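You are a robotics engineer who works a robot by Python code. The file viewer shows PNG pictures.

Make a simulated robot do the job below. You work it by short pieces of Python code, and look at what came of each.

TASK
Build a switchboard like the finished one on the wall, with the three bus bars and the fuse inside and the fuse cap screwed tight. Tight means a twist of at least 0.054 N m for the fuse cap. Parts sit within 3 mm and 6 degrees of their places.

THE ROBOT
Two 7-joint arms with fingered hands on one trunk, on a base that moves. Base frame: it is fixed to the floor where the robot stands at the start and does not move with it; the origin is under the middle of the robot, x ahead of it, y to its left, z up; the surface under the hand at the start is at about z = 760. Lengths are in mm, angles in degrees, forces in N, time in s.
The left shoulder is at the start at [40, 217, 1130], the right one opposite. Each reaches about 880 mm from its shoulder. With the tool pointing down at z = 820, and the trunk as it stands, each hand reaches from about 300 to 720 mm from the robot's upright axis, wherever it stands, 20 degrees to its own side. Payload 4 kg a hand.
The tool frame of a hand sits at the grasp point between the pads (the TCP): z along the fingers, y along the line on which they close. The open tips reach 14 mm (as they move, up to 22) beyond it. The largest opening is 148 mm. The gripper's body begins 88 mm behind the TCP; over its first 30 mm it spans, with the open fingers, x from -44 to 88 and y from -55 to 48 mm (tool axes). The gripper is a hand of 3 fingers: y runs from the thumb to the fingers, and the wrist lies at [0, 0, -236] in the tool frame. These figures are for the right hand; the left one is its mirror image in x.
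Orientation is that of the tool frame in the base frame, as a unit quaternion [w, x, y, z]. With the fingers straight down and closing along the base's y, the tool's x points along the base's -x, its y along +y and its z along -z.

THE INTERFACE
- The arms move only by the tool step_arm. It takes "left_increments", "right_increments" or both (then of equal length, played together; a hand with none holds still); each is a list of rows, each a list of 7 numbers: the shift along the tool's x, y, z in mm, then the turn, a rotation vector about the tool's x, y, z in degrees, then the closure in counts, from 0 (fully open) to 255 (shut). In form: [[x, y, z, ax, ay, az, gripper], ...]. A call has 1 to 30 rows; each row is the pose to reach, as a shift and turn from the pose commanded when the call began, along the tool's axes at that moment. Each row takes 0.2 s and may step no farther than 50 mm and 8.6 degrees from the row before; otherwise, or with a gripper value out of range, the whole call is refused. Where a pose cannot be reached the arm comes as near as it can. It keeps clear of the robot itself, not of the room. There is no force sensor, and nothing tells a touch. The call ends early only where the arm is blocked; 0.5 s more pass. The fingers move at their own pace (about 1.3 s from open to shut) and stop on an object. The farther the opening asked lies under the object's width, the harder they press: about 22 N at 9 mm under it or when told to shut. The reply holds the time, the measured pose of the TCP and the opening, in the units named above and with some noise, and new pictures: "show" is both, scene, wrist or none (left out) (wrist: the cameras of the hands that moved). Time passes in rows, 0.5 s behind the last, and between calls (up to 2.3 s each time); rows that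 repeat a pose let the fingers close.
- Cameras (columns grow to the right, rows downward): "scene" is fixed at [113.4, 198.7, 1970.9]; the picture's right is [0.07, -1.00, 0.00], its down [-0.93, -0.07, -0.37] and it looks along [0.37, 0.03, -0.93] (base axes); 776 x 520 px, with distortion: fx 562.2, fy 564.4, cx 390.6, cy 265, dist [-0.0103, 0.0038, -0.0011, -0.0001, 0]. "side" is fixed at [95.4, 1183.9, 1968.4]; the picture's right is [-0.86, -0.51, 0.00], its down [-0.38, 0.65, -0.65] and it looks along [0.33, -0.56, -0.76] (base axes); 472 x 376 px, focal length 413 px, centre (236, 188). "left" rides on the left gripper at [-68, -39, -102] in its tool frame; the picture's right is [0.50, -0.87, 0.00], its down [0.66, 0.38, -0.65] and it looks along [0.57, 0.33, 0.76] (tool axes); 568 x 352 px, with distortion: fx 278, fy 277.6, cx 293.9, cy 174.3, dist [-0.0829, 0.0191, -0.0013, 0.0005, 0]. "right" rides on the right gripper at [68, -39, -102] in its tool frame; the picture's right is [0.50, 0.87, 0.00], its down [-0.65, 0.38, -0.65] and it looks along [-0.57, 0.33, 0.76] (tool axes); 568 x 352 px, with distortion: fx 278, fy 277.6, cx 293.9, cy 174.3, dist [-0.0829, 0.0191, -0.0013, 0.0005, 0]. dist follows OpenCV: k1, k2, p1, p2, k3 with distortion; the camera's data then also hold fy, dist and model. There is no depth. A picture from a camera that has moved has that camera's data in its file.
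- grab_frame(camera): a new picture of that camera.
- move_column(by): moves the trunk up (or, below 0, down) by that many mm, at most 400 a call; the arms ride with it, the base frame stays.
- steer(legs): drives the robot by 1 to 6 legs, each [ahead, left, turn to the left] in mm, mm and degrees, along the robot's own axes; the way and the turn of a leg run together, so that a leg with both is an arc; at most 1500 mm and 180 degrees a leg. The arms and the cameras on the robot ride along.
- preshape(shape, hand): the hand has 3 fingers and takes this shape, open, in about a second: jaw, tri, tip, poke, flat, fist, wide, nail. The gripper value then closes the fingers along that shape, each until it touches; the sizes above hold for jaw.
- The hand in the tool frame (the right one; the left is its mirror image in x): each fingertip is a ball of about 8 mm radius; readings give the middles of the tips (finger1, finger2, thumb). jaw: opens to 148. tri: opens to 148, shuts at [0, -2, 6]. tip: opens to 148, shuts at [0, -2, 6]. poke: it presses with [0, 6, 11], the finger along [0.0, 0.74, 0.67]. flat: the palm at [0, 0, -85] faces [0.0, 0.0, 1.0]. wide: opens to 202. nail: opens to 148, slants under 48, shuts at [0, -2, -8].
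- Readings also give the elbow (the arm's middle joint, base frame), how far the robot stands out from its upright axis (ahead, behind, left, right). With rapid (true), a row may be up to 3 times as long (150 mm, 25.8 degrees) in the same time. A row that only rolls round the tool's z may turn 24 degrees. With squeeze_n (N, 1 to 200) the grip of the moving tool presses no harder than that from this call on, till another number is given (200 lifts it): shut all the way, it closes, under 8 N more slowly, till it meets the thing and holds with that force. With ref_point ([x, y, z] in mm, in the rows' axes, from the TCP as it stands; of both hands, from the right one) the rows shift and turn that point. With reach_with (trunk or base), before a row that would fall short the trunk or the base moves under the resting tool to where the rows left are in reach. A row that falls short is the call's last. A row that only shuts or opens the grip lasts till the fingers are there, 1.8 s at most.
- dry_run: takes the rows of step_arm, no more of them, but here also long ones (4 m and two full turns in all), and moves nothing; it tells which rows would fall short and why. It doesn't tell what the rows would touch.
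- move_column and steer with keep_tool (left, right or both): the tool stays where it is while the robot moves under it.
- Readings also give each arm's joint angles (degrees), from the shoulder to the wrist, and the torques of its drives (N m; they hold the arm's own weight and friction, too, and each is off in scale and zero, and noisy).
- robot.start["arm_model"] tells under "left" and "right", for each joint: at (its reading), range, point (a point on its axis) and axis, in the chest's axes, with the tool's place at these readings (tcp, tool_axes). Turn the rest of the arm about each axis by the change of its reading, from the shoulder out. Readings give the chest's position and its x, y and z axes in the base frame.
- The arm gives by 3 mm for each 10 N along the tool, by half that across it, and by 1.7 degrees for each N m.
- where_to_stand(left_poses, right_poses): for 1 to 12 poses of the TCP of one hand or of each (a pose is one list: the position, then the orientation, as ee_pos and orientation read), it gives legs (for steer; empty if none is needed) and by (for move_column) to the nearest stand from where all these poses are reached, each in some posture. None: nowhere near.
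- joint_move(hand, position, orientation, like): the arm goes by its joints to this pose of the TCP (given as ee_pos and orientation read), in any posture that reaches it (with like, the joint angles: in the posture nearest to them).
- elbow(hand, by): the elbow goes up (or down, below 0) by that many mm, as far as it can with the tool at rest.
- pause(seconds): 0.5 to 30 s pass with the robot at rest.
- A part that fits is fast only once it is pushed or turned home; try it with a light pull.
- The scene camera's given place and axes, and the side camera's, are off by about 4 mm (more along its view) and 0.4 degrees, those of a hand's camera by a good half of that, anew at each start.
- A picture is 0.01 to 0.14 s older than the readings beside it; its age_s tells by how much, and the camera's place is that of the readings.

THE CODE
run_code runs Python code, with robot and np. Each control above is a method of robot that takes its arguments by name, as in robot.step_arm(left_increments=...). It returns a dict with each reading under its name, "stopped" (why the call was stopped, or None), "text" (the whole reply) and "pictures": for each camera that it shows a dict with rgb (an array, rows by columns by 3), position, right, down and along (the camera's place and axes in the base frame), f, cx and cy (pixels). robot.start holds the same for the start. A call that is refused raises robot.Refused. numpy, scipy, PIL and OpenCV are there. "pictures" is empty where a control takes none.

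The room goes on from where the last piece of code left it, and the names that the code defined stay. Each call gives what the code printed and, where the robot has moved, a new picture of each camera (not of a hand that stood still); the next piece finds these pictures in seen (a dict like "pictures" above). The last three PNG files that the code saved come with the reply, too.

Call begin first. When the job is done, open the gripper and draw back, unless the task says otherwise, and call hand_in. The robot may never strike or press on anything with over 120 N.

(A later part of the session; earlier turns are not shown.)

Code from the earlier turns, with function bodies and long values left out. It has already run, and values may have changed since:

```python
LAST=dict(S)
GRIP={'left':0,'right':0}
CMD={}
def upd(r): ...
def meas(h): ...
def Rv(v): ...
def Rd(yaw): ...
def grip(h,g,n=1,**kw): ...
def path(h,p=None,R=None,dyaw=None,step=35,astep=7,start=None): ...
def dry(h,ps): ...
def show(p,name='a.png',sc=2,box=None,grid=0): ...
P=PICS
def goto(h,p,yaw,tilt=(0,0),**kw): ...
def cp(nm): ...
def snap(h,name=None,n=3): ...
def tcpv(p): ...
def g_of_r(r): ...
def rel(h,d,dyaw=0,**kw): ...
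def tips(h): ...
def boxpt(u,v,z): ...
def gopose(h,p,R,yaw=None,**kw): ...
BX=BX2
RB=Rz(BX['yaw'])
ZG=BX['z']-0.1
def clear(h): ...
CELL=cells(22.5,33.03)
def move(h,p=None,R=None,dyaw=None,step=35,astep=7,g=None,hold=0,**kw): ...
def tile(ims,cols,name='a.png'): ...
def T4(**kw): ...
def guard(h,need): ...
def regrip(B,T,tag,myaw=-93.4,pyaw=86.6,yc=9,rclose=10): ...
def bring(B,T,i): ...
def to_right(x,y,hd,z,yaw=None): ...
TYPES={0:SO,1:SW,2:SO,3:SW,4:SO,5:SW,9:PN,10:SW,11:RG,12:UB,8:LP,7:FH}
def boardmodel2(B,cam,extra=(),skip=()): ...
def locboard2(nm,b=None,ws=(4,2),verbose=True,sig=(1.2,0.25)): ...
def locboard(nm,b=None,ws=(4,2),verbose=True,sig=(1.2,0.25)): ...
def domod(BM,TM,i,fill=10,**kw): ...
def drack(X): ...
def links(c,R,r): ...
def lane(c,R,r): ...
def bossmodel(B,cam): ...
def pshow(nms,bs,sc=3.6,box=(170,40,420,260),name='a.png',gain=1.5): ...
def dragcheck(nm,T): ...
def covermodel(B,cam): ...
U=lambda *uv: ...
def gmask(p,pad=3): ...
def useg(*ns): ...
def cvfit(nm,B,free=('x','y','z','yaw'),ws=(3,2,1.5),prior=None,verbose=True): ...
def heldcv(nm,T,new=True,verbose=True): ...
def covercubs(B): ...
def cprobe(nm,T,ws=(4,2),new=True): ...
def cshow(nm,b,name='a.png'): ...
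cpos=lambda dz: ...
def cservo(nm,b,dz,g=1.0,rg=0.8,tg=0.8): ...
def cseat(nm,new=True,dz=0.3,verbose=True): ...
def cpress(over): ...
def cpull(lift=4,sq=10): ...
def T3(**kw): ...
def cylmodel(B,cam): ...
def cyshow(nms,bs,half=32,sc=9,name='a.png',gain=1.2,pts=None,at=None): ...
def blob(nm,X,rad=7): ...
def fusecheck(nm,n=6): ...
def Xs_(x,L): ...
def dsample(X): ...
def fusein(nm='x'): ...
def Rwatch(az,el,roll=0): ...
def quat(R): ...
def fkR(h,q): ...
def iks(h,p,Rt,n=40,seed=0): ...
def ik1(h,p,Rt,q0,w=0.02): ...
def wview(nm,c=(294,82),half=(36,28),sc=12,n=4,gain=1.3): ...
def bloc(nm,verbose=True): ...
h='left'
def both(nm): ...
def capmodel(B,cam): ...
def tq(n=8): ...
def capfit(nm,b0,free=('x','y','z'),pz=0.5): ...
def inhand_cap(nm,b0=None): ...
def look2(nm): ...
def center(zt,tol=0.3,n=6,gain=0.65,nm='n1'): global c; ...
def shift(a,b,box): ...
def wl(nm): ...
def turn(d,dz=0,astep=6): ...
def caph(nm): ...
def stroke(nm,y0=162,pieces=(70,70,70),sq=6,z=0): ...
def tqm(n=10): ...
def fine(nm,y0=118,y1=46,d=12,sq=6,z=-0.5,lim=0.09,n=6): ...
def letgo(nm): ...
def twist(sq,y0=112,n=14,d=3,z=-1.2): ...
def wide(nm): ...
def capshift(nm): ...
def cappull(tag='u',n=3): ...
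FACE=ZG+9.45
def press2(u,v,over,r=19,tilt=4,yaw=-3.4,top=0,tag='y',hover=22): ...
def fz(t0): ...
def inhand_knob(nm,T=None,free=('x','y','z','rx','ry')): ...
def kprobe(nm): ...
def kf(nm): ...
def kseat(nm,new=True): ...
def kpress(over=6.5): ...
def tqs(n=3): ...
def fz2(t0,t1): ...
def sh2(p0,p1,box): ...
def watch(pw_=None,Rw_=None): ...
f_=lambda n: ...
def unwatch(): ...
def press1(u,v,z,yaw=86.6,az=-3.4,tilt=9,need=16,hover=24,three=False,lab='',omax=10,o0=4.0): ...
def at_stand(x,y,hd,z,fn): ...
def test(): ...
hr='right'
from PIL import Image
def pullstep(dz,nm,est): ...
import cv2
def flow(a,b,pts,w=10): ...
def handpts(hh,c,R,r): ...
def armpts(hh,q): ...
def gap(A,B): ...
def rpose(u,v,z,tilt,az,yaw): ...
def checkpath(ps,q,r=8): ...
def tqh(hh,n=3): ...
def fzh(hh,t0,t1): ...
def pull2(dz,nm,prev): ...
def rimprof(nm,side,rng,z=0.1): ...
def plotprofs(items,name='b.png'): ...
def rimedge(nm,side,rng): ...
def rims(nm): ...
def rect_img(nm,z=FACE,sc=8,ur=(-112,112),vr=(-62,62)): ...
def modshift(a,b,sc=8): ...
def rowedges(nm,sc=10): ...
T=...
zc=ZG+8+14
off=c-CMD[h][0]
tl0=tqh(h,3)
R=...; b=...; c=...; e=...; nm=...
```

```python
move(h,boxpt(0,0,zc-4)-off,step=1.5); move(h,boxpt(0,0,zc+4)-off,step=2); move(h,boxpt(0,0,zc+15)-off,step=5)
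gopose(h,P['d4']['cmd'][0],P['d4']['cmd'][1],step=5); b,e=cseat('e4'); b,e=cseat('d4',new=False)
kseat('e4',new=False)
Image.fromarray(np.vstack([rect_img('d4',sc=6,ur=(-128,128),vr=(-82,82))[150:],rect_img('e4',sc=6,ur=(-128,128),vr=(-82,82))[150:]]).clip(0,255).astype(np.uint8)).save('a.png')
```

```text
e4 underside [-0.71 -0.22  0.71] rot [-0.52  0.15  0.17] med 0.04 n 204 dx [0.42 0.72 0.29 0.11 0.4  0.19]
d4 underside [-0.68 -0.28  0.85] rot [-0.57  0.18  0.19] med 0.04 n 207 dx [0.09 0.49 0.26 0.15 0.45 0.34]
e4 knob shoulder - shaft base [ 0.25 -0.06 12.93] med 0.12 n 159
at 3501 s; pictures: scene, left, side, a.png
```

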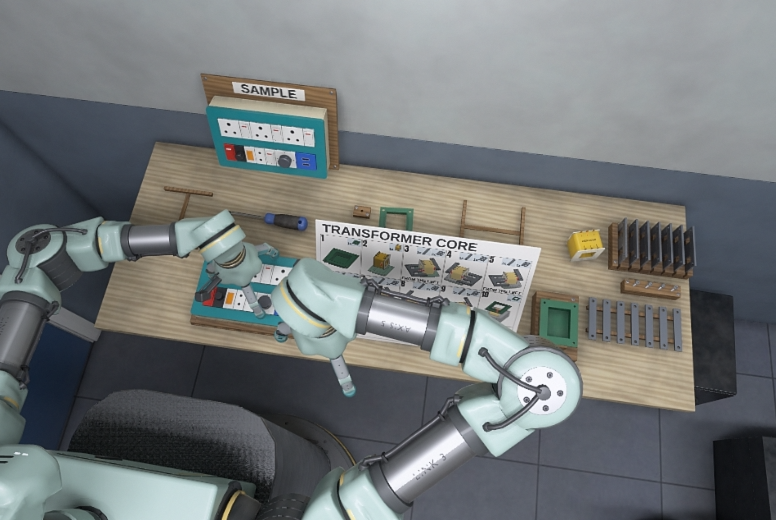

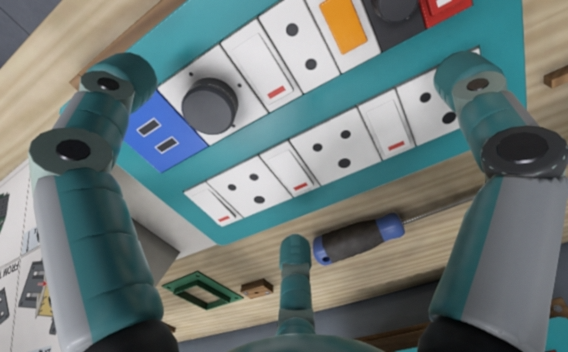

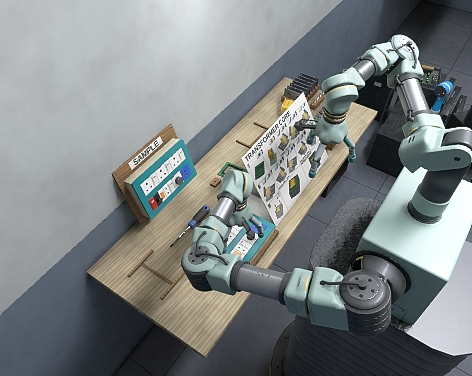

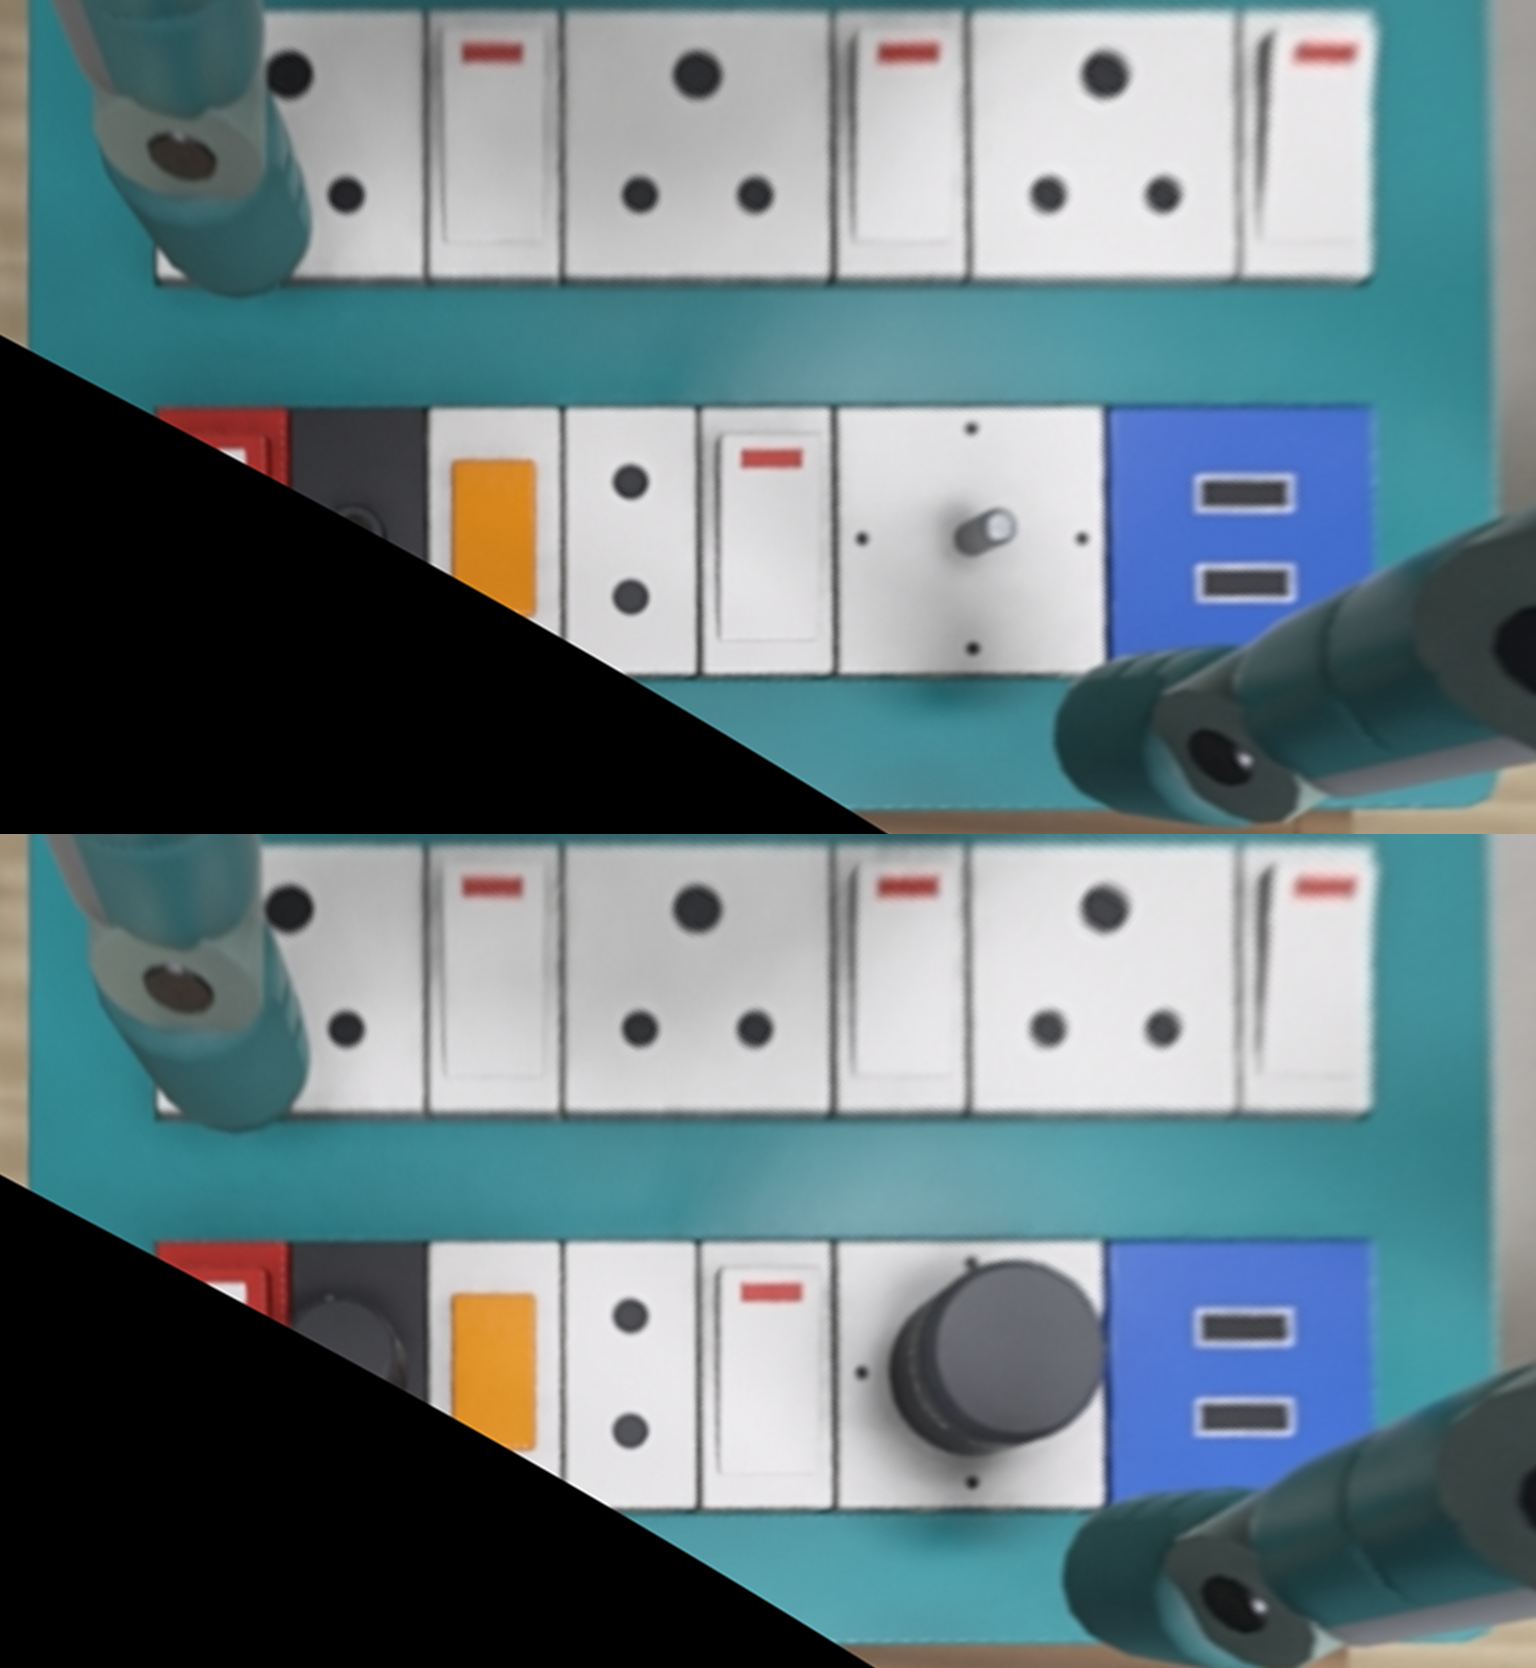

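```python
print({i:(TYPES[i]['type'],{k:round(float(v),2) for k,v in TYPES[i].items() if k in('rz','rs','mv','hz','pv','pu','ev')}) for i in range(13)})
def feats():
    F=[]
    for i,(u,v,n) in enumerate(CELL):
        t=TYPES[i]; ty=t['type']
        if ty=='socket': F+=[('%ds_e'%i,u,v+t['ev'],0,7,7),('%ds_l'%i,u-t['pu'],v+t['pv'],0,6,6),('%ds_r'%i,u+t['pu'],v+t['pv'],0,6,6)]
        if ty in('switch','red'): F+=[('%dmark'%i,u,v+t['mv'],t['rz']+t['rs']*t['mv'],7,3.6)]
        if ty=='pin2': F+=[('%dp_a'%i,u,v-t['pv'],0,6,6),('%dp_b'%i,u,v+t['pv'],0,6,6)]
        if ty=='lamp': F+=[('%dlamp'%i,u,v,t['hz'],9,15.5)]
        if ty=='usb': F+=[('%dusb_a'%i,u,v-t['pv'],0,10,5.5),('%dusb_b'%i,u,v+t['pv'],0,10,5.5)]
        if ty=='fuse': F+=[('%dcap'%i,u,v,12.3,10,10)]
        if ty=='reg': F+=[('%ddot_l'%i,u-t['pv'],v,0,3,3),('%ddot_f'%i,u,v-t['pv'],0,3,3),('%dknob'%i,u,v,13.5,17,17)]
    return F
def fcomp(a,b,sc=10):
    out=[]
    for n,u,v,z,hu,hv in feats():
        A,B=[rect_img(x,z=FACE+z,sc=sc,ur=(u-hu,u+hu),vr=(v-hv,v+hv)).mean(2) for x in (a,b)]
        if A.min()<=0.5 and (A<0.5).mean()>0.02 or (B<0.5).mean()>0.02: continue
        try:
            M=np.eye(2,3,dtype=np.float32); cc,M=cv2.findTransformECC(A,B,M,cv2.MOTION_TRANSLATION,(3,100,1e-6),None,5)
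            if cc>0.95: out.append('%s(%.2f %.2f)'%(n,M[0,2]/sc,-M[1,2]/sc))
        except Exception as ex: pass
    print(a,b,'cam',np.round((cp(a)['position']-boxpt(0,0,FACE))@RB),np.round((cp(b)['position']-boxpt(0,0,FACE))@RB),'\n  ',' '.join(out))
fcomp('d4','e4'); fcomp('D1','D5'); fcomp('u6','w4'); fcomp('u5','w7')
```

```text
{0: ('socket', {'ev': 11.16, 'pu': 9.55, 'pv': -8.95, 'hz': 0.2}), 1: ('switch', {'rz': 2.33, 'rs': 0.1, 'mv': 12.37}), 2: ('socket', {'ev': 11.16, 'pu': 9.55, 'pv': -8.95, 'hz': 0.2}), 3: ('switch', {'rz': 2.33, 'rs': 0.1, 'mv': 12.37}), 4: ('socket', {'ev': 11.16, 'pu': 9.55, 'pv': -8.95, 'hz': 0.2}), 5: ('switch', {'rz': 2.33, 'rs': 0.1, 'mv': 12.37}), 6: ('red', {'rz': 2.33, 'rs': 0.1, 'mv': 12.37}), 7: ('fuse', {}), 8: ('lamp', {'pu': 6.11, 'pv': 12.37, 'hz': 2.4}), 9: ('pin2', {'pv': 9.56, 'hz': 0.2}), 10: ('switch', {'rz': 2.33, 'rs': 0.1, 'mv': 12.37}), 11: ('reg', {'pv': 18.22}), 12: ('usb', {'pu': 8.8, 'pv': 7.45, 'hz': 0.4})}
d4 e4 cam [-39. -67. 143.] [-39. -69. 144.] 
   0s_e(-0.05 -0.01) 0s_l(-0.44 0.23) 0s_r(0.02 -0.03) 2s_e(0.01 -0.00) 2s_l(0.00 -0.01) 2s_r(-0.03 -0.01) 3mark(-0.06 -0.02) 4s_e(-0.05 -0.00) 4s_l(-0.03 -0.01) 4s_r(-0.06 0.01) 5mark(-0.01 0.00) 9p_a(-0.07 0.01) 9p_b(-0.02 -0.00) 10mark(0.00 -0.02) 12usb_a(-0.16 0.00) 12usb_b(-0.02 -0.00)
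D1 D5 cam [-74. -70. 127.] [-74. -70. 134.] 
   0s_e(-0.03 -0.05) 0s_l(-0.04 -0.02) 0s_r(-0.06 0.01) 1mark(-0.08 0.02) 2s_e(-0.01 -0.06) 2s_l(-0.01 -0.02) 2s_r(-0.01 -0.04) 3mark(0.06 0.02) 4s_e(0.05 -0.02) 4s_l(0.03 -0.04) 4s_r(-0.02 -0.01) 5mark(0.09 0.01) 6mark(-0.04 -0.03) 7cap(0.02 0.06) 8lamp(0.00 -0.01) 9p_a(0.02 -0.05) 9p_b(0.03 -0.06) 10mark(0.05 0.00) 11dot_l(0.08 -0.02) 11dot_f(0.09 -0.02) 11knob(0.58 0.16) 12usb_a(0.11 -0.01) 12usb_b(0.15 -0.01)
u6 w4 cam [-71. -70. 103.] [-73. -69. 103.] 
   0s_e(0.03 -0.01) 0s_l(0.03 -0.05) 0s_r(0.04 -0.01) 1mark(0.02 -0.01) 2s_e(0.08 -0.02) 2s_l(0.06 0.13) 2s_r(0.10 0.13) 3mark(0.08 -0.06) 4s_e(0.11 -0.06) 4s_l(0.13 0.22) 5mark(0.20 -0.06) 6mark(-0.02 0.04) 7cap(-0.20 0.03) 8lamp(-0.04 -0.01) 9p_a(0.04 -0.02) 9p_b(0.04 -0.02) 10mark(0.02 -0.03) 11dot_l(0.06 -0.03) 11knob(0.01 0.07) 12usb_a(0.39 -0.17) 12usb_b(0.39 -0.09)
u5 w7 cam [-71. -70. 100.] [-73. -69. 100.] 
   0s_e(0.04 -0.04) 0s_l(0.03 -0.03) 0s_r(0.05 -0.06) 1mark(0.05 -0.01) 2s_e(0.00 0.00) 2s_l(0.01 -0.01) 2s_r(0.04 -0.04) 3mark(-0.01 0.05) 4s_e(0.03 0.02) 4s_l(0.08 0.03) 4s_r(0.11 0.08) 5mark(0.09 0.12) 6mark(0.00 0.00) 7cap(-0.16 -0.00) 8lamp(-0.00 0.02) 9p_a(0.04 0.02) 9p_b(0.05 0.01) 10mark(0.05 0.04) 11dot_l(0.06 0.02) 11knob(0.04 0.07) 12usb_a(3.73 1.48)
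at 3501 s; pictures: none, as the robot has not moved
```

```python
INS=boxpt(-38,0,ZG+52)
def inspect_(nm):
    if CMD[h][0][2]<ZG+50: rel(h,[0,0,ZG+52-CMD[h][0][2]],step=6)
    grip(h,0,2); goto(h,INS,176.6,step=20,hold=1); snap(h,nm,n=4); return cseat(nm,new=False)
inspect_('I0'); fcomp('D1','I0')
def nudge(u,v,z,dirn=(1,0),yaw=86.6,az=-3.4,tilt=9,hover=24,over=1.1,dist=2.5,lab=''):
    a=np.array([np.cos(np.radians(az)),np.sin(np.radians(az)),0]); T_=Rv(np.cross([0,0,1],a)*tilt); R=T_@Rd(yaw); dv=RB@np.r_[dirn,0]
    c0=boxpt(u,v,z)-dv*dist/2+[0,0,8]-T_@(a*12.3+[0,0,-6])
    if CMD[h][0][2]<FACE+15+hover-1: rel(h,[0,0,FACE+15+hover-CMD[h][0][2]],step=6)
    if abs(GRIP[h]-g_of_r(12.3))>1: grip(h,g_of_r(12.3),2)
    gopose(h,np.r_[c0[:2],max(FACE+15+hover,c0[2]+14)],R,yaw=yaw,step=20); guard(h,10)
    def look():
        snap(h,'y0',n=1); c,_=bloc('y0',False); return c
    move(h,c0+[0.8,-1.0,10],step=6,hold=1); c=look(); off=c-CMD[h][0]; mo=meas(h)[0]-CMD[h][0]; off=(off+mo)/2 if np.abs(off-mo).max()<2.6 else mo
    move(h,c0+[0,0,3.5]-off,step=3,hold=1); t0=tqh(h,3); c=look(); log=[(3.5,round(c[2]-c0[2],2),0)]; dz=3.5; lag0=c[2]-CMD[h][0][2]
    for i in range(9):
        rel(h,[0,0,-1.0],step=1,hold=1); dz-=1.0; c=look(); F=fzh(h,t0,tqh(h,2)); log.append((round(dz,1),round(c[2]-c0[2],2),F[2]))
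        if F[2]>1.6 and (c[2]-CMD[h][0][2]-lag0>0.5) or c[2]-CMD[h][0][2]-lag0>1.9: break
    c1=c; rel(h,dv*dist,step=0.9,hold=1); F=fzh(h,t0,tqh(h,2)); c2=look()
    print(lab,[tuple(map(float,l)) for l in log],'at',np.round((c1-c0)@RB,1),'after drag',np.round((c2-c0)@RB,1),'F',np.round(F@RB,1))
    im=show(P['y0'],None,2.2,(184,50,404,220))
    rel(h,[0,0,5],step=2.5); move(h,np.r_[CMD[h][0][:2],max(FACE+15+hover,c0[2]+14)],step=7); return im
im=nudge(-90,-33,FACE+2.5,(-1,0),lab='red')
inspect_('I1'); fcomp('I0','I1'); im.save('b.png'); show(P['I1'],None,2,(0,0,568,352)).save('a.png')
```

```text
I0 underside [-0.84 -0.28  0.77] rot [-0.58  0.1   0.15] med 0.04 n 192 dx [0.47 2.46 0.26 0.13 0.49 0.1 ]
D1 I0 cam [-74. -70. 127.] [-80. -70. 146.] 
   0s_e(-0.20 -0.05) 0s_l(-0.19 0.01) 0s_r(-0.19 0.00) 1mark(-0.26 0.03) 2s_e(-0.19 -0.05) 2s_l(-0.14 -0.04) 2s_r(-0.17 -0.05) 3mark(-0.20 0.07) 4s_e(-0.25 -0.01) 4s_l(-0.22 -0.03) 4s_r(-0.26 -0.09) 5mark(-0.23 0.02) 6mark(-0.20 -0.03) 7cap(-0.32 0.13) 9p_a(-0.00 -0.06) 9p_b(-0.02 -0.02) 10mark(-0.08 0.06) 11dot_l(0.10 0.06) 11dot_f(0.10 0.02) 11knob(0.91 0.41) 12usb_b(-0.23 0.06)
red [(3.5, 4.15, 0.0), (2.5, 3.67, -1.0), (1.5, 2.62, -1.2), (0.5, 1.7, 0.4), (-0.5, 1.72, 1.7)] at [-1.4  0.9  1.7] after drag [-2.   0.2  2.2] F [3.1 0.1 2.3]
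I1 underside [-0.85 -0.25  0.7 ] rot [-0.53  0.13  0.15] med 0.04 n 189 dx [-1.17  1.91  0.26  0.06  0.52  0.2 ]
I0 I1 cam [-80. -70. 146.] [-79. -70. 146.] 
   0s_e(-0.01 -0.02) 0s_l(0.00 0.01) 0s_r(0.00 -0.00) 1mark(-0.02 -0.00) 2s_e(-0.02 -0.01) 2s_l(-0.04 0.00) 2s_r(-0.00 -0.03) 3mark(-0.05 -0.06) 4s_e(-0.06 -0.03) 4s_l(-0.06 -0.06) 4s_r(-0.07 0.02) 5mark(-0.11 -0.02) 6mark(0.02 -0.01) 7cap(0.06 -0.01) 8lamp(0.02 0.02) 9p_a(-0.01 0.00) 9p_b(-0.01 -0.02) 10mark(-0.01 -0.03) 11dot_l(-0.06 -0.01) 11dot_f(-0.10 -0.00) 11knob(-0.01 0.02) 12usb_a(2.03 -0.86) 12usb_b(-0.02 -0.02)
at 3532 s; pictures: scene, left, side, b.png, a.png
```

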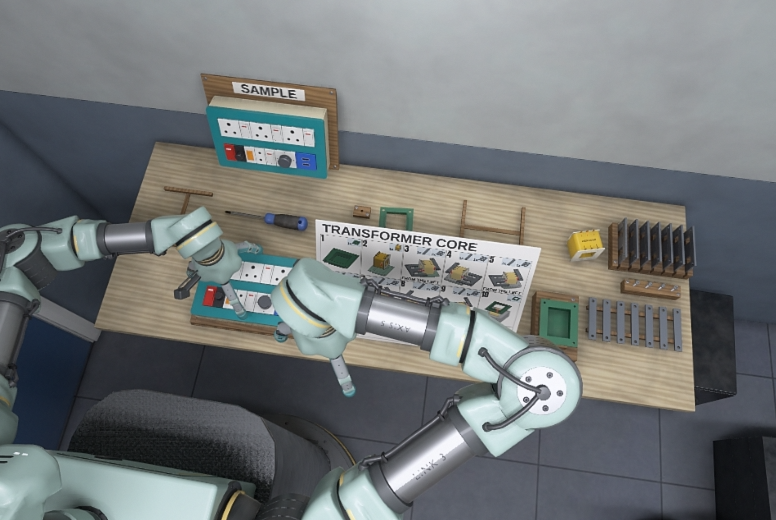

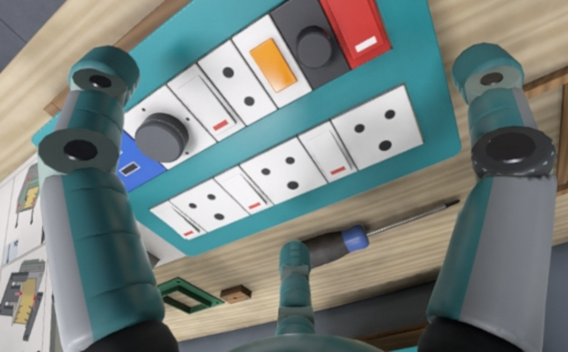

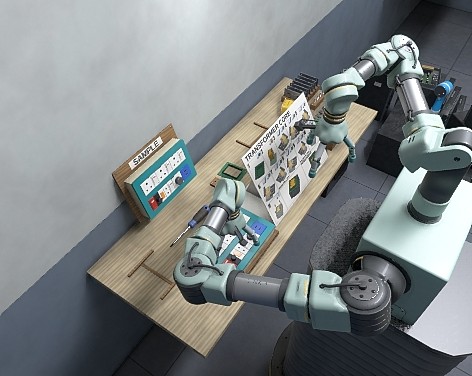

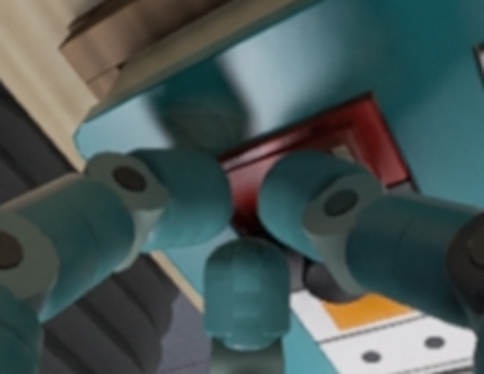

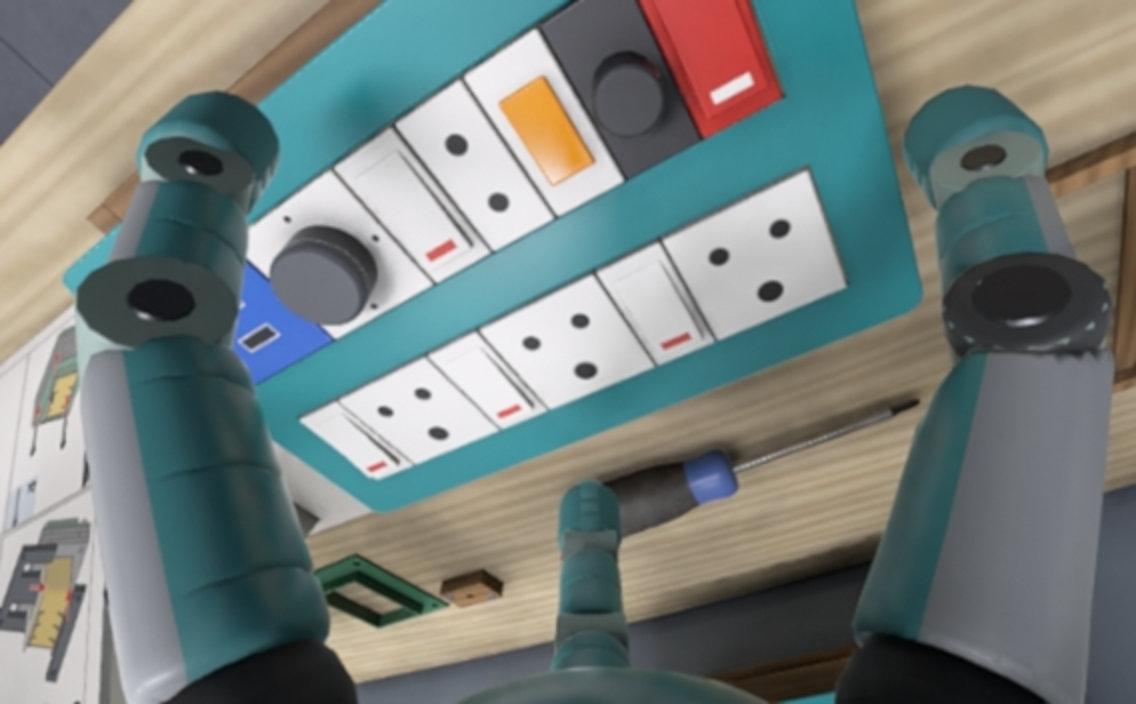

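```python
ims=[]
for (u,v,z,lab) in ((-78.75,33,FACE,'socket0'),(-45,33,FACE+2.5,'switch1'),(-11.25,33,FACE,'socket2'),(-22.5,-33,FACE,'pin2'),(-45,-33,FACE+2.4,'lamp')):
    ims.append(nudge(u,v,z,(-1,0),dist=2.3,lab=lab))
inspect_('I2'); fcomp('I0','I2'); tile(ims,3)
```

```text
socket0 [(3.5, 3.54, 0.0), (2.5, 2.66, -0.5), (1.5, 1.8, 1.3), (0.5, 2.14, 2.0)] at [ 0.9 -0.3  2.1] after drag [-0.7 -0.4  1.3] F [2.8 0.8 2.1]
switch1 [(3.5, 1.98, 0.0), (2.5, 0.73, 0.8), (1.5, 0.3, 2.7), (0.5, 0.52, 4.7)] at [-0.1  0.   0.5] after drag [-0.6 -0.6  0.7] F [ 4.3 -0.1  3.3]
socket2 [(3.5, 3.76, 0.0), (2.5, 2.25, -0.8), (1.5, 1.77, 0.6), (0.5, 1.11, 2.0), (-0.5, 1.31, 3.5)] at [0.2 0.6 1.3] after drag [-1.3  0.9  1.7] F [ 3.5 -0.7  2.2]
pin2 [(3.5, 3.86, 0.0), (2.5, 2.51, 0.2), (1.5, 2.61, -0.8), (0.5, 1.33, -0.2), (-0.5, 0.64, 1.6), (-1.5, 0.64, 4.6)] at [-0.9  1.9  0.6] after drag [-1.6  0.9  0.6] F [4.4 0.2 3.7]
lamp [(3.5, 2.22, 0.0), (2.5, 1.77, -0.2), (1.5, 0.46, 0.2), (0.5, 0.69, 2.2)] at [-1.6 -0.   0.7] after drag [-3.  -0.   0.9] F [3.1 1.1 1.2]
I2 underside [-0.78 -0.25  0.65] rot [-0.48  0.1   0.13] med 0.04 n 193 dx [-0.39  1.16  0.08  0.08  0.45  0.06]
I0 I2 cam [-80. -70. 146.] [-79. -68. 146.] 
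   0s_e(0.06 -0.06) 0s_l(0.09 -0.01) 0s_r(0.07 -0.03) 1mark(0.08 -0.00) 2s_e(0.06 -0.04) 2s_l(0.00 -0.05) 2s_r(0.05 -0.03) 3mark(0.06 -0.05) 4s_e(0.04 -0.01) 4s_l(0.02 -0.01) 4s_r(0.04 -0.01) 5mark(-0.04 -0.01) 6mark(0.09 -0.02) 7cap(0.10 0.02) 8lamp(0.07 0.04) 9p_a(0.03 -0.02) 9p_b(0.02 -0.05) 10mark(0.04 -0.03) 11dot_f(-0.06 -0.01) 11knob(0.01 0.04) 12usb_a(1.41 -0.23) 12usb_b(0.09 -0.05)
at 3618 s; pictures: scene, side, a.png
```

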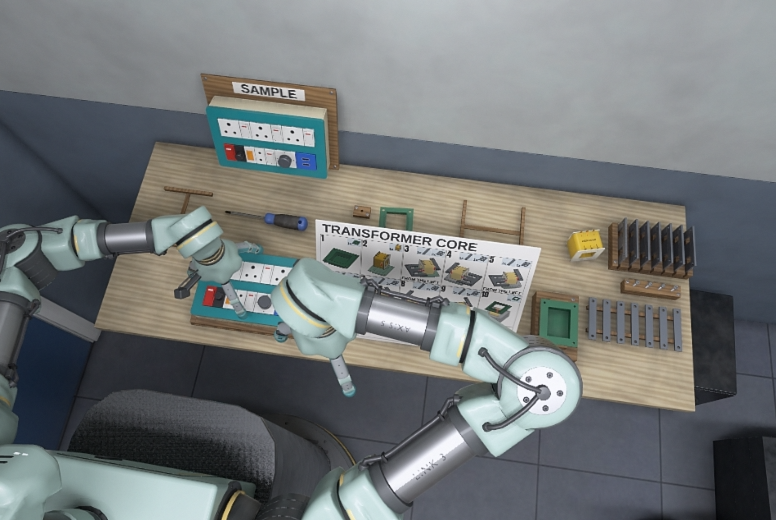

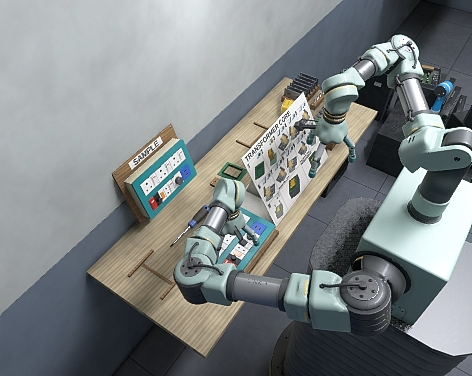

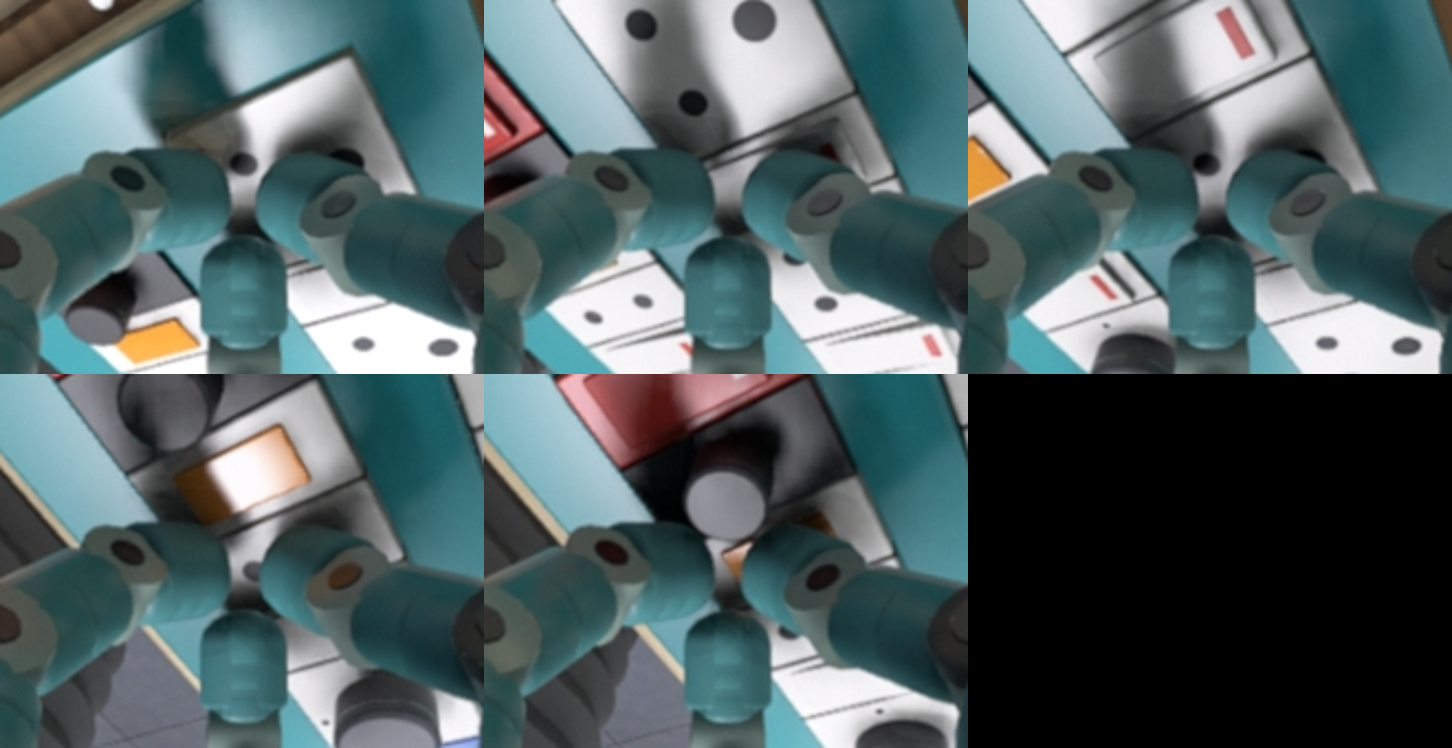

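```python
ims=[]
for (u,v,z,lab) in ((0,-33,FACE+2.5,'switch10'),(22.5,33,FACE+2.5,'switch3'),(56.25,33,FACE,'socket4'),(90,33,FACE+2.5,'switch5'),(78.75,-33,FACE,'usb')):
    ims.append(nudge(u,v,z,(-1,0),dist=2.1,lab=lab)); clear(h)
move(h,boxpt(0,-10,CMD[h][0][2]+5),step=20)
inspect_('I3'); fcomp('I0','I3')
gopose(h,P['d4']['cmd'][0],P['d4']['cmd'][1],step=10); cseat('e5'); fcomp('e4','e5'); tile(ims,3)
```

```text
switch10 [(3.5, 3.45, 0.0), (2.5, 2.14, 0.5), (1.5, 2.17, 0.1), (0.5, 0.62, 0.0), (-0.5, 0.23, 2.1)] at [-0.3  0.2  0.2] after drag [-1.9 -0.1  0.7] F [4.  0.7 3.1]
   clearance: card 110 (palm), wall 316 (wrist), sample 221 (palm) q [81.8, 16.0, -100.6, 94.6, -119.0, 95.0, 51.2]
switch3 [(3.5, 2.47, 0.0), (2.5, 1.99, -0.1), (1.5, 0.86, 1.7), (0.5, 0.52, 3.0)] at [0.9 0.8 0.5] after drag [0.5 0.5 1. ] F [ 2.7 -0.7  2.9]
   clearance: card 79 (palm), wall 251 (wrist), sample 156 (palm) q [82.7, 8.6, -101.1, 74.3, -114.4, 95.4, 37.6]
socket4 [(3.5, 2.96, 0.0), (2.5, 1.56, 0.3), (1.5, 1.38, 1.4), (0.5, 1.09, 3.5)] at [0.7 0.9 1.1] after drag [-0.4  0.4  1.8] F [ 2.5 -0.2  2.8]
   clearance: card 45 (palm), wall 250 (wrist), sample 149 (cam) q [82.6, 3.5, -101.2, 69.2, -113.7, 95.7, 37.4]
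switch5 [(3.5, 2.95, 0.0), (2.5, 1.43, 0.3), (1.5, 1.19, 0.5), (0.5, 1.4, 2.6)] at [-0.8  0.3  1.4] after drag [-1.8 -0.2  1.1] F [2.2 0.6 2.9]
   clearance: card 13 (palm), wall 252 (wrist), sample 148 (cam) q [82.4, -1.7, -101.3, 63.7, -113.0, 96.0, 37.0]
usb [(3.5, 4.44, 0.0), (2.5, 2.98, -0.4), (1.5, 2.59, 0.9), (0.5, 1.93, 2.7), (-0.5, 1.64, 4.2)] at [-0.6  1.6  1.6] after drag [-0.8  0.9  2.4] F [3.7 0.5 4.7]
   clearance: card 39 (palm), wall 316 (wrist), sample 211 (cam) q [80.9, 4.2, -99.8, 84.0, -118.4, 95.8, 52.0]
I3 underside [-0.79 -0.27  0.72] rot [-0.52  0.08  0.13] med 0.04 n 190 dx [-0.57  1.2   1.28  0.04  0.48  0.14]
I0 I3 cam [-80. -70. 146.] [-78. -69. 146.] 
   0s_e(0.04 -0.05) 0s_l(0.07 0.00) 0s_r(0.05 -0.01) 1mark(0.07 0.00) 2s_e(0.05 -0.03) 2s_l(0.01 -0.02) 2s_r(0.04 -0.00) 3mark(0.10 -0.02) 4s_e(0.06 -0.00) 4s_l(0.10 0.04) 4s_r(0.11 0.05) 5mark(0.15 -0.00) 6mark(0.06 -0.00) 7cap(0.12 0.04) 8lamp(0.07 0.05) 9p_a(0.02 -0.01) 9p_b(0.03 -0.04) 10mark(0.03 -0.01) 11dot_l(-0.00 -0.03) 11dot_f(0.00 -0.06) 11knob(0.11 0.07) 12usb_a(0.77 1.40) 12usb_b(0.05 0.02)
e5 underside [ 0.43 -0.26  0.8 ] rot [-0.61 -0.    0.07] med 0.04 n 187 dx [-0.16  0.02  0.84  0.07  0.58  0.04]
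e4 e5 cam [-39. -69. 144.] [-37. -67. 144.] 
   0s_r(1.32 0.04) 1mark(1.32 -0.01) 2s_e(1.34 -0.02) 2s_l(1.27 -0.00) 2s_r(1.31 -0.00) 3mark(1.40 0.00) 4s_e(1.41 0.01) 4s_l(1.37 -0.03) 4s_r(1.44 0.01) 5mark(1.55 0.03) 9p_a(1.26 0.01) 9p_b(1.29 -0.01) 10mark(1.30 0.00) 11dot_l(1.35 -0.01) 11knob(1.45 0.06) 12usb_a(1.57 -0.07) 12usb_b(1.42 -0.04)
at 3706 s; pictures: scene, left, side, a.png
```

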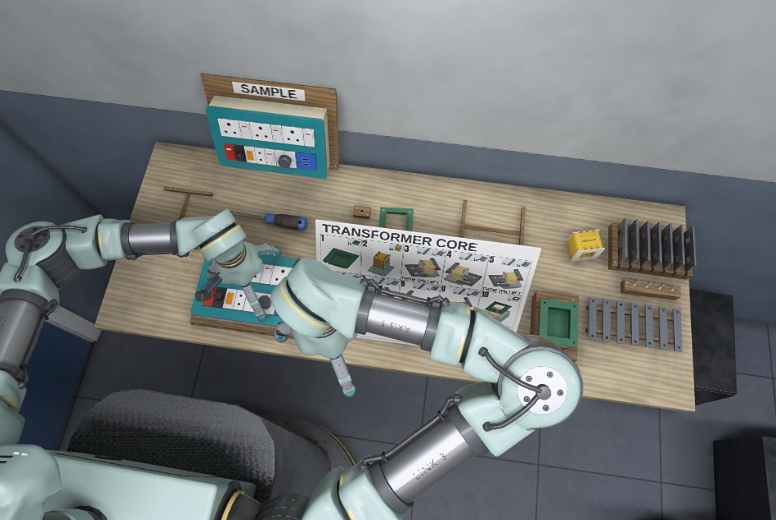

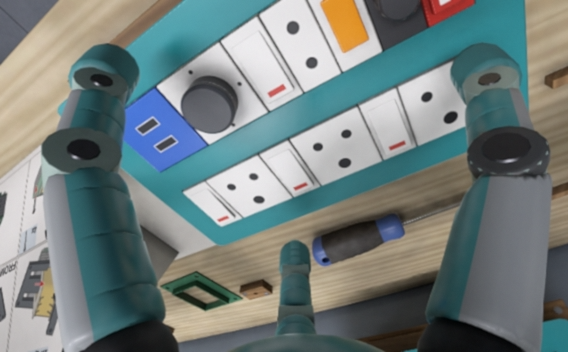

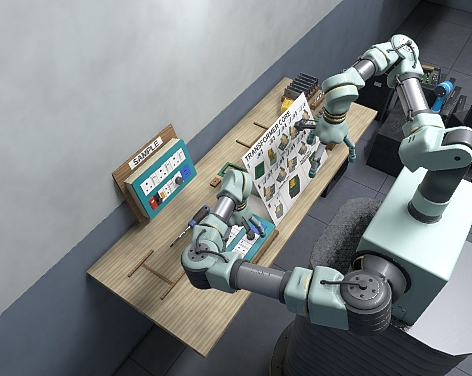

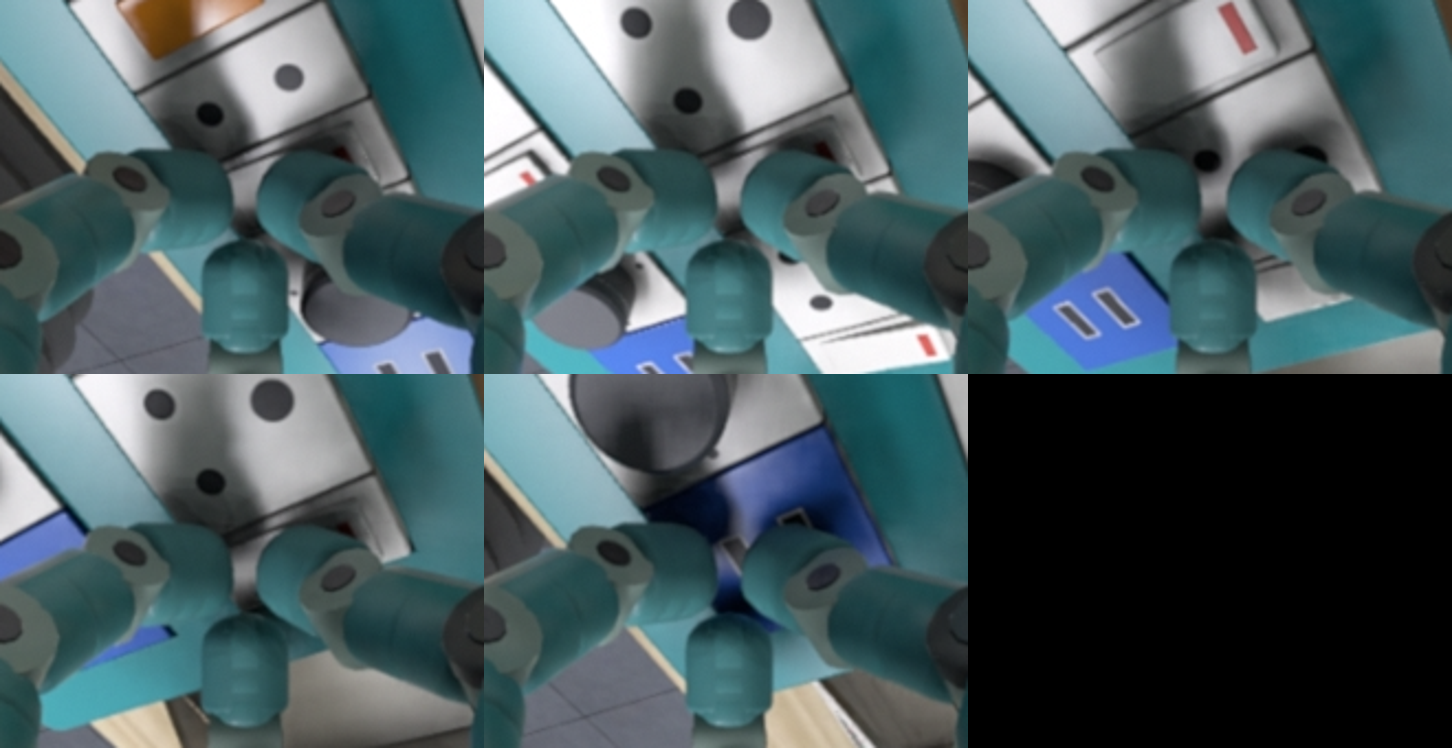

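```python
ims=[]
ims.append(nudge(-67.5,-33,FACE+12.8,(-1,0),dist=1.5,lab='cap'))
ims.append(nudge(33.75,-33,FACE+14.5,(-1,0),dist=1.5,lab='knob'))
ims.append(nudge(-11.25,69,ZG+8,(1,0),dist=2.2,tilt=11,lab='cover'))
inspect_('I4'); fcomp('I0','I4'); kseat('I4',new=False); kseat('I0',new=False); tile(ims,3)
```

```text
cap [(3.5, 2.56, 0.0), (2.5, 1.67, 0.4), (1.5, 1.2, 3.2)] at [-1.3 -0.3  1.2] after drag [-2.2 -0.9  1.7] F [2.8 0.3 3.3]
knob [(3.5, 3.46, 0.0), (2.5, 3.01, 0.9), (1.5, 2.56, 0.1), (0.5, 1.81, 1.2), (-0.5, 1.4, 2.7)] at [-0.8  1.4  1.4] after drag [-1.5  0.3  1.9] F [ 3.4 -0.1  3.4]
cover [(3.5, 3.92, 0.0), (2.5, 3.49, 0.7), (1.5, 1.83, -0.0), (0.5, 1.67, 1.3), (-0.5, 1.35, 2.3)] at [-0.4  1.   1.3] after drag [0.6 1.1 1.6] F [-3.4  0.5  4.7]
I4 underside [-0.78 -0.27  0.74] rot [-0.56  0.08  0.13] med 0.04 n 180 dx [-0.3   1.44  0.58  0.1   0.54  0.07]
I0 I4 cam [-80. -70. 146.] [-78. -68. 145.] 
   0s_e(0.02 -0.05) 0s_l(0.03 -0.04) 0s_r(0.02 -0.04) 1mark(0.04 0.01) 2s_e(0.04 -0.03) 2s_l(0.00 -0.01) 2s_r(0.03 -0.00) 4s_e(0.04 0.00) 4s_l(0.08 0.03) 4s_r(0.09 0.04) 5mark(0.07 0.06) 6mark(0.06 0.02) 7cap(0.12 0.07) 8lamp(0.08 0.05) 9p_a(0.05 -0.01) 9p_b(0.02 -0.02) 10mark(0.11 0.00) 11dot_f(0.02 -0.01) 11knob(0.15 0.12) 12usb_a(2.53 1.75) 12usb_b(0.12 0.02)
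I4 knob shoulder - shaft base [ 0.23 -0.22 13.15] med 0.10 n 143
I0 knob shoulder - shaft base [ 0.27 -0.27 13.01] med 0.10 n 143
at 3760 s; pictures: scene, left, side, a.png
```

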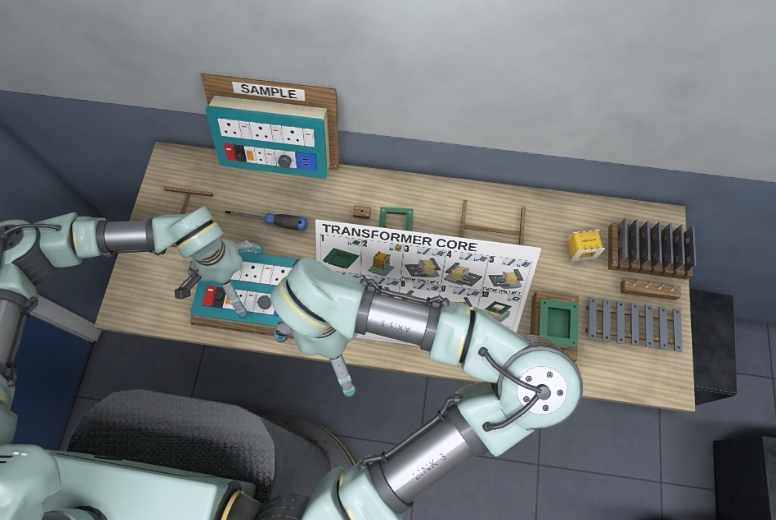

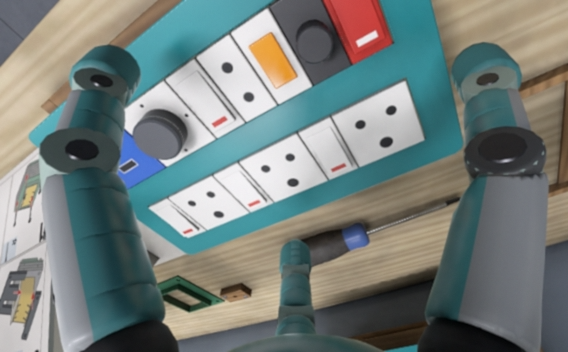

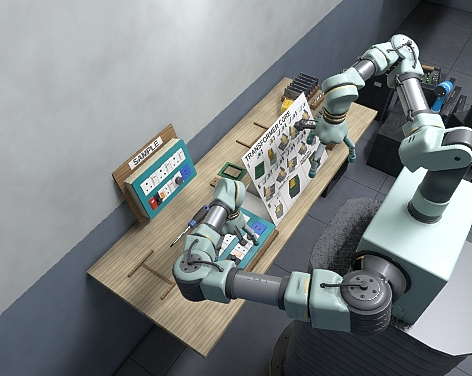

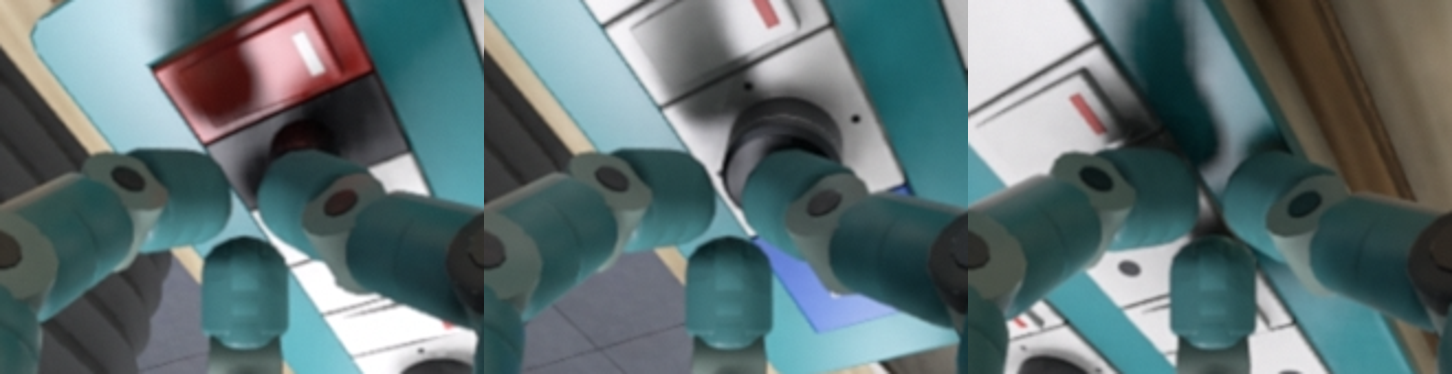

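```python
gopose(h,P['d4']['cmd'][0],P['d4']['cmd'][1],step=10); snap(h,'e6',n=4); bloc('e6',False); kseat('e6',new=False); kseat('e4',new=False)
goto(h,boxpt(-20,10,ZG+150),176.6,step=20); snap(h,'F0',n=3)
pl=np.array([400,790,1030.]); ps=path(h,pl,step=30); t=dry(h,ps); print(t)
if 'fall short' not in t: move(h,pl,step=25)
clear(h)
grip(hr,0,2); pr=np.array([300,210,1110.]); ps=path(hr,pr,step=30); t=dry(hr,ps); print(t)
if 'fall short' not in t: move(hr,pr,step=25)
clear(hr); tips(h); tips(hr)
fr=[robot.grab_frame(camera='scene')['pictures']['scene']['rgb'].astype(float) for i in range(4)]; S=np.mean(fr,0).astype(np.uint8)
Image.fromarray(S[65:350,150:370]).resize((1100,1425),Image.LANCZOS).save('b.png')
show(P['F0'],None,2.2,(0,0,568,352)).save('a.png')
S0=robot.start['pictures']['scene']['rgb']; Image.fromarray(S0).save('c.png')
```

```text
e6 knob shoulder - shaft base [ 0.05 -1.17 13.42] med 0.13 n 163
e4 knob shoulder - shaft base [ 0.25 -0.06 12.93] med 0.12 n 159
every row is in reach
left fingertips at the last pose, as now bent (base frame): [[328.0, 754.0, 1022.0], [470.0, 745.0, 1022.0], [406.0, 872.0, 1022.0]]
   clearance: card 403 (palm), wall 405 (palm), sample 373 (palm) q [95.6, 61.8, -85.2, 127.7, -121.8, 117.7, 117.9]
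every row is in reach
right fingertips at the last pose, as now bent (base frame): [[370.0, 165.0, 1105.0], [227.0, 174.0, 1105.0], [305.0, 293.0, 1106.0]]
   clearance: card 229 (cam), wall 432 (cam), sample 444 (cam) q [122.1, 67.8, -97.2, 131.8, -108.0, 122.0, -68.2]
  w 147.3 tips [[-70.5, 41.1, 5.5], [70.7, 40.8, 5.6], [-0.6, -81.3, 5.6]] r [81.61 81.63 81.3 ] tcp-cmd [ 0.9  0.6 -2.8]
  w 146.7 tips [[70.5, 40.9, 6.4], [-71.2, 40.4, 5.0], [-0.3, -81.9, 5.6]] r [81.5  81.86 81.9 ] tcp-cmd [-0.2 -1.4  0.2]
at 3770 s; pictures: scene, right, left, side, b.png, a.png, c.png
```

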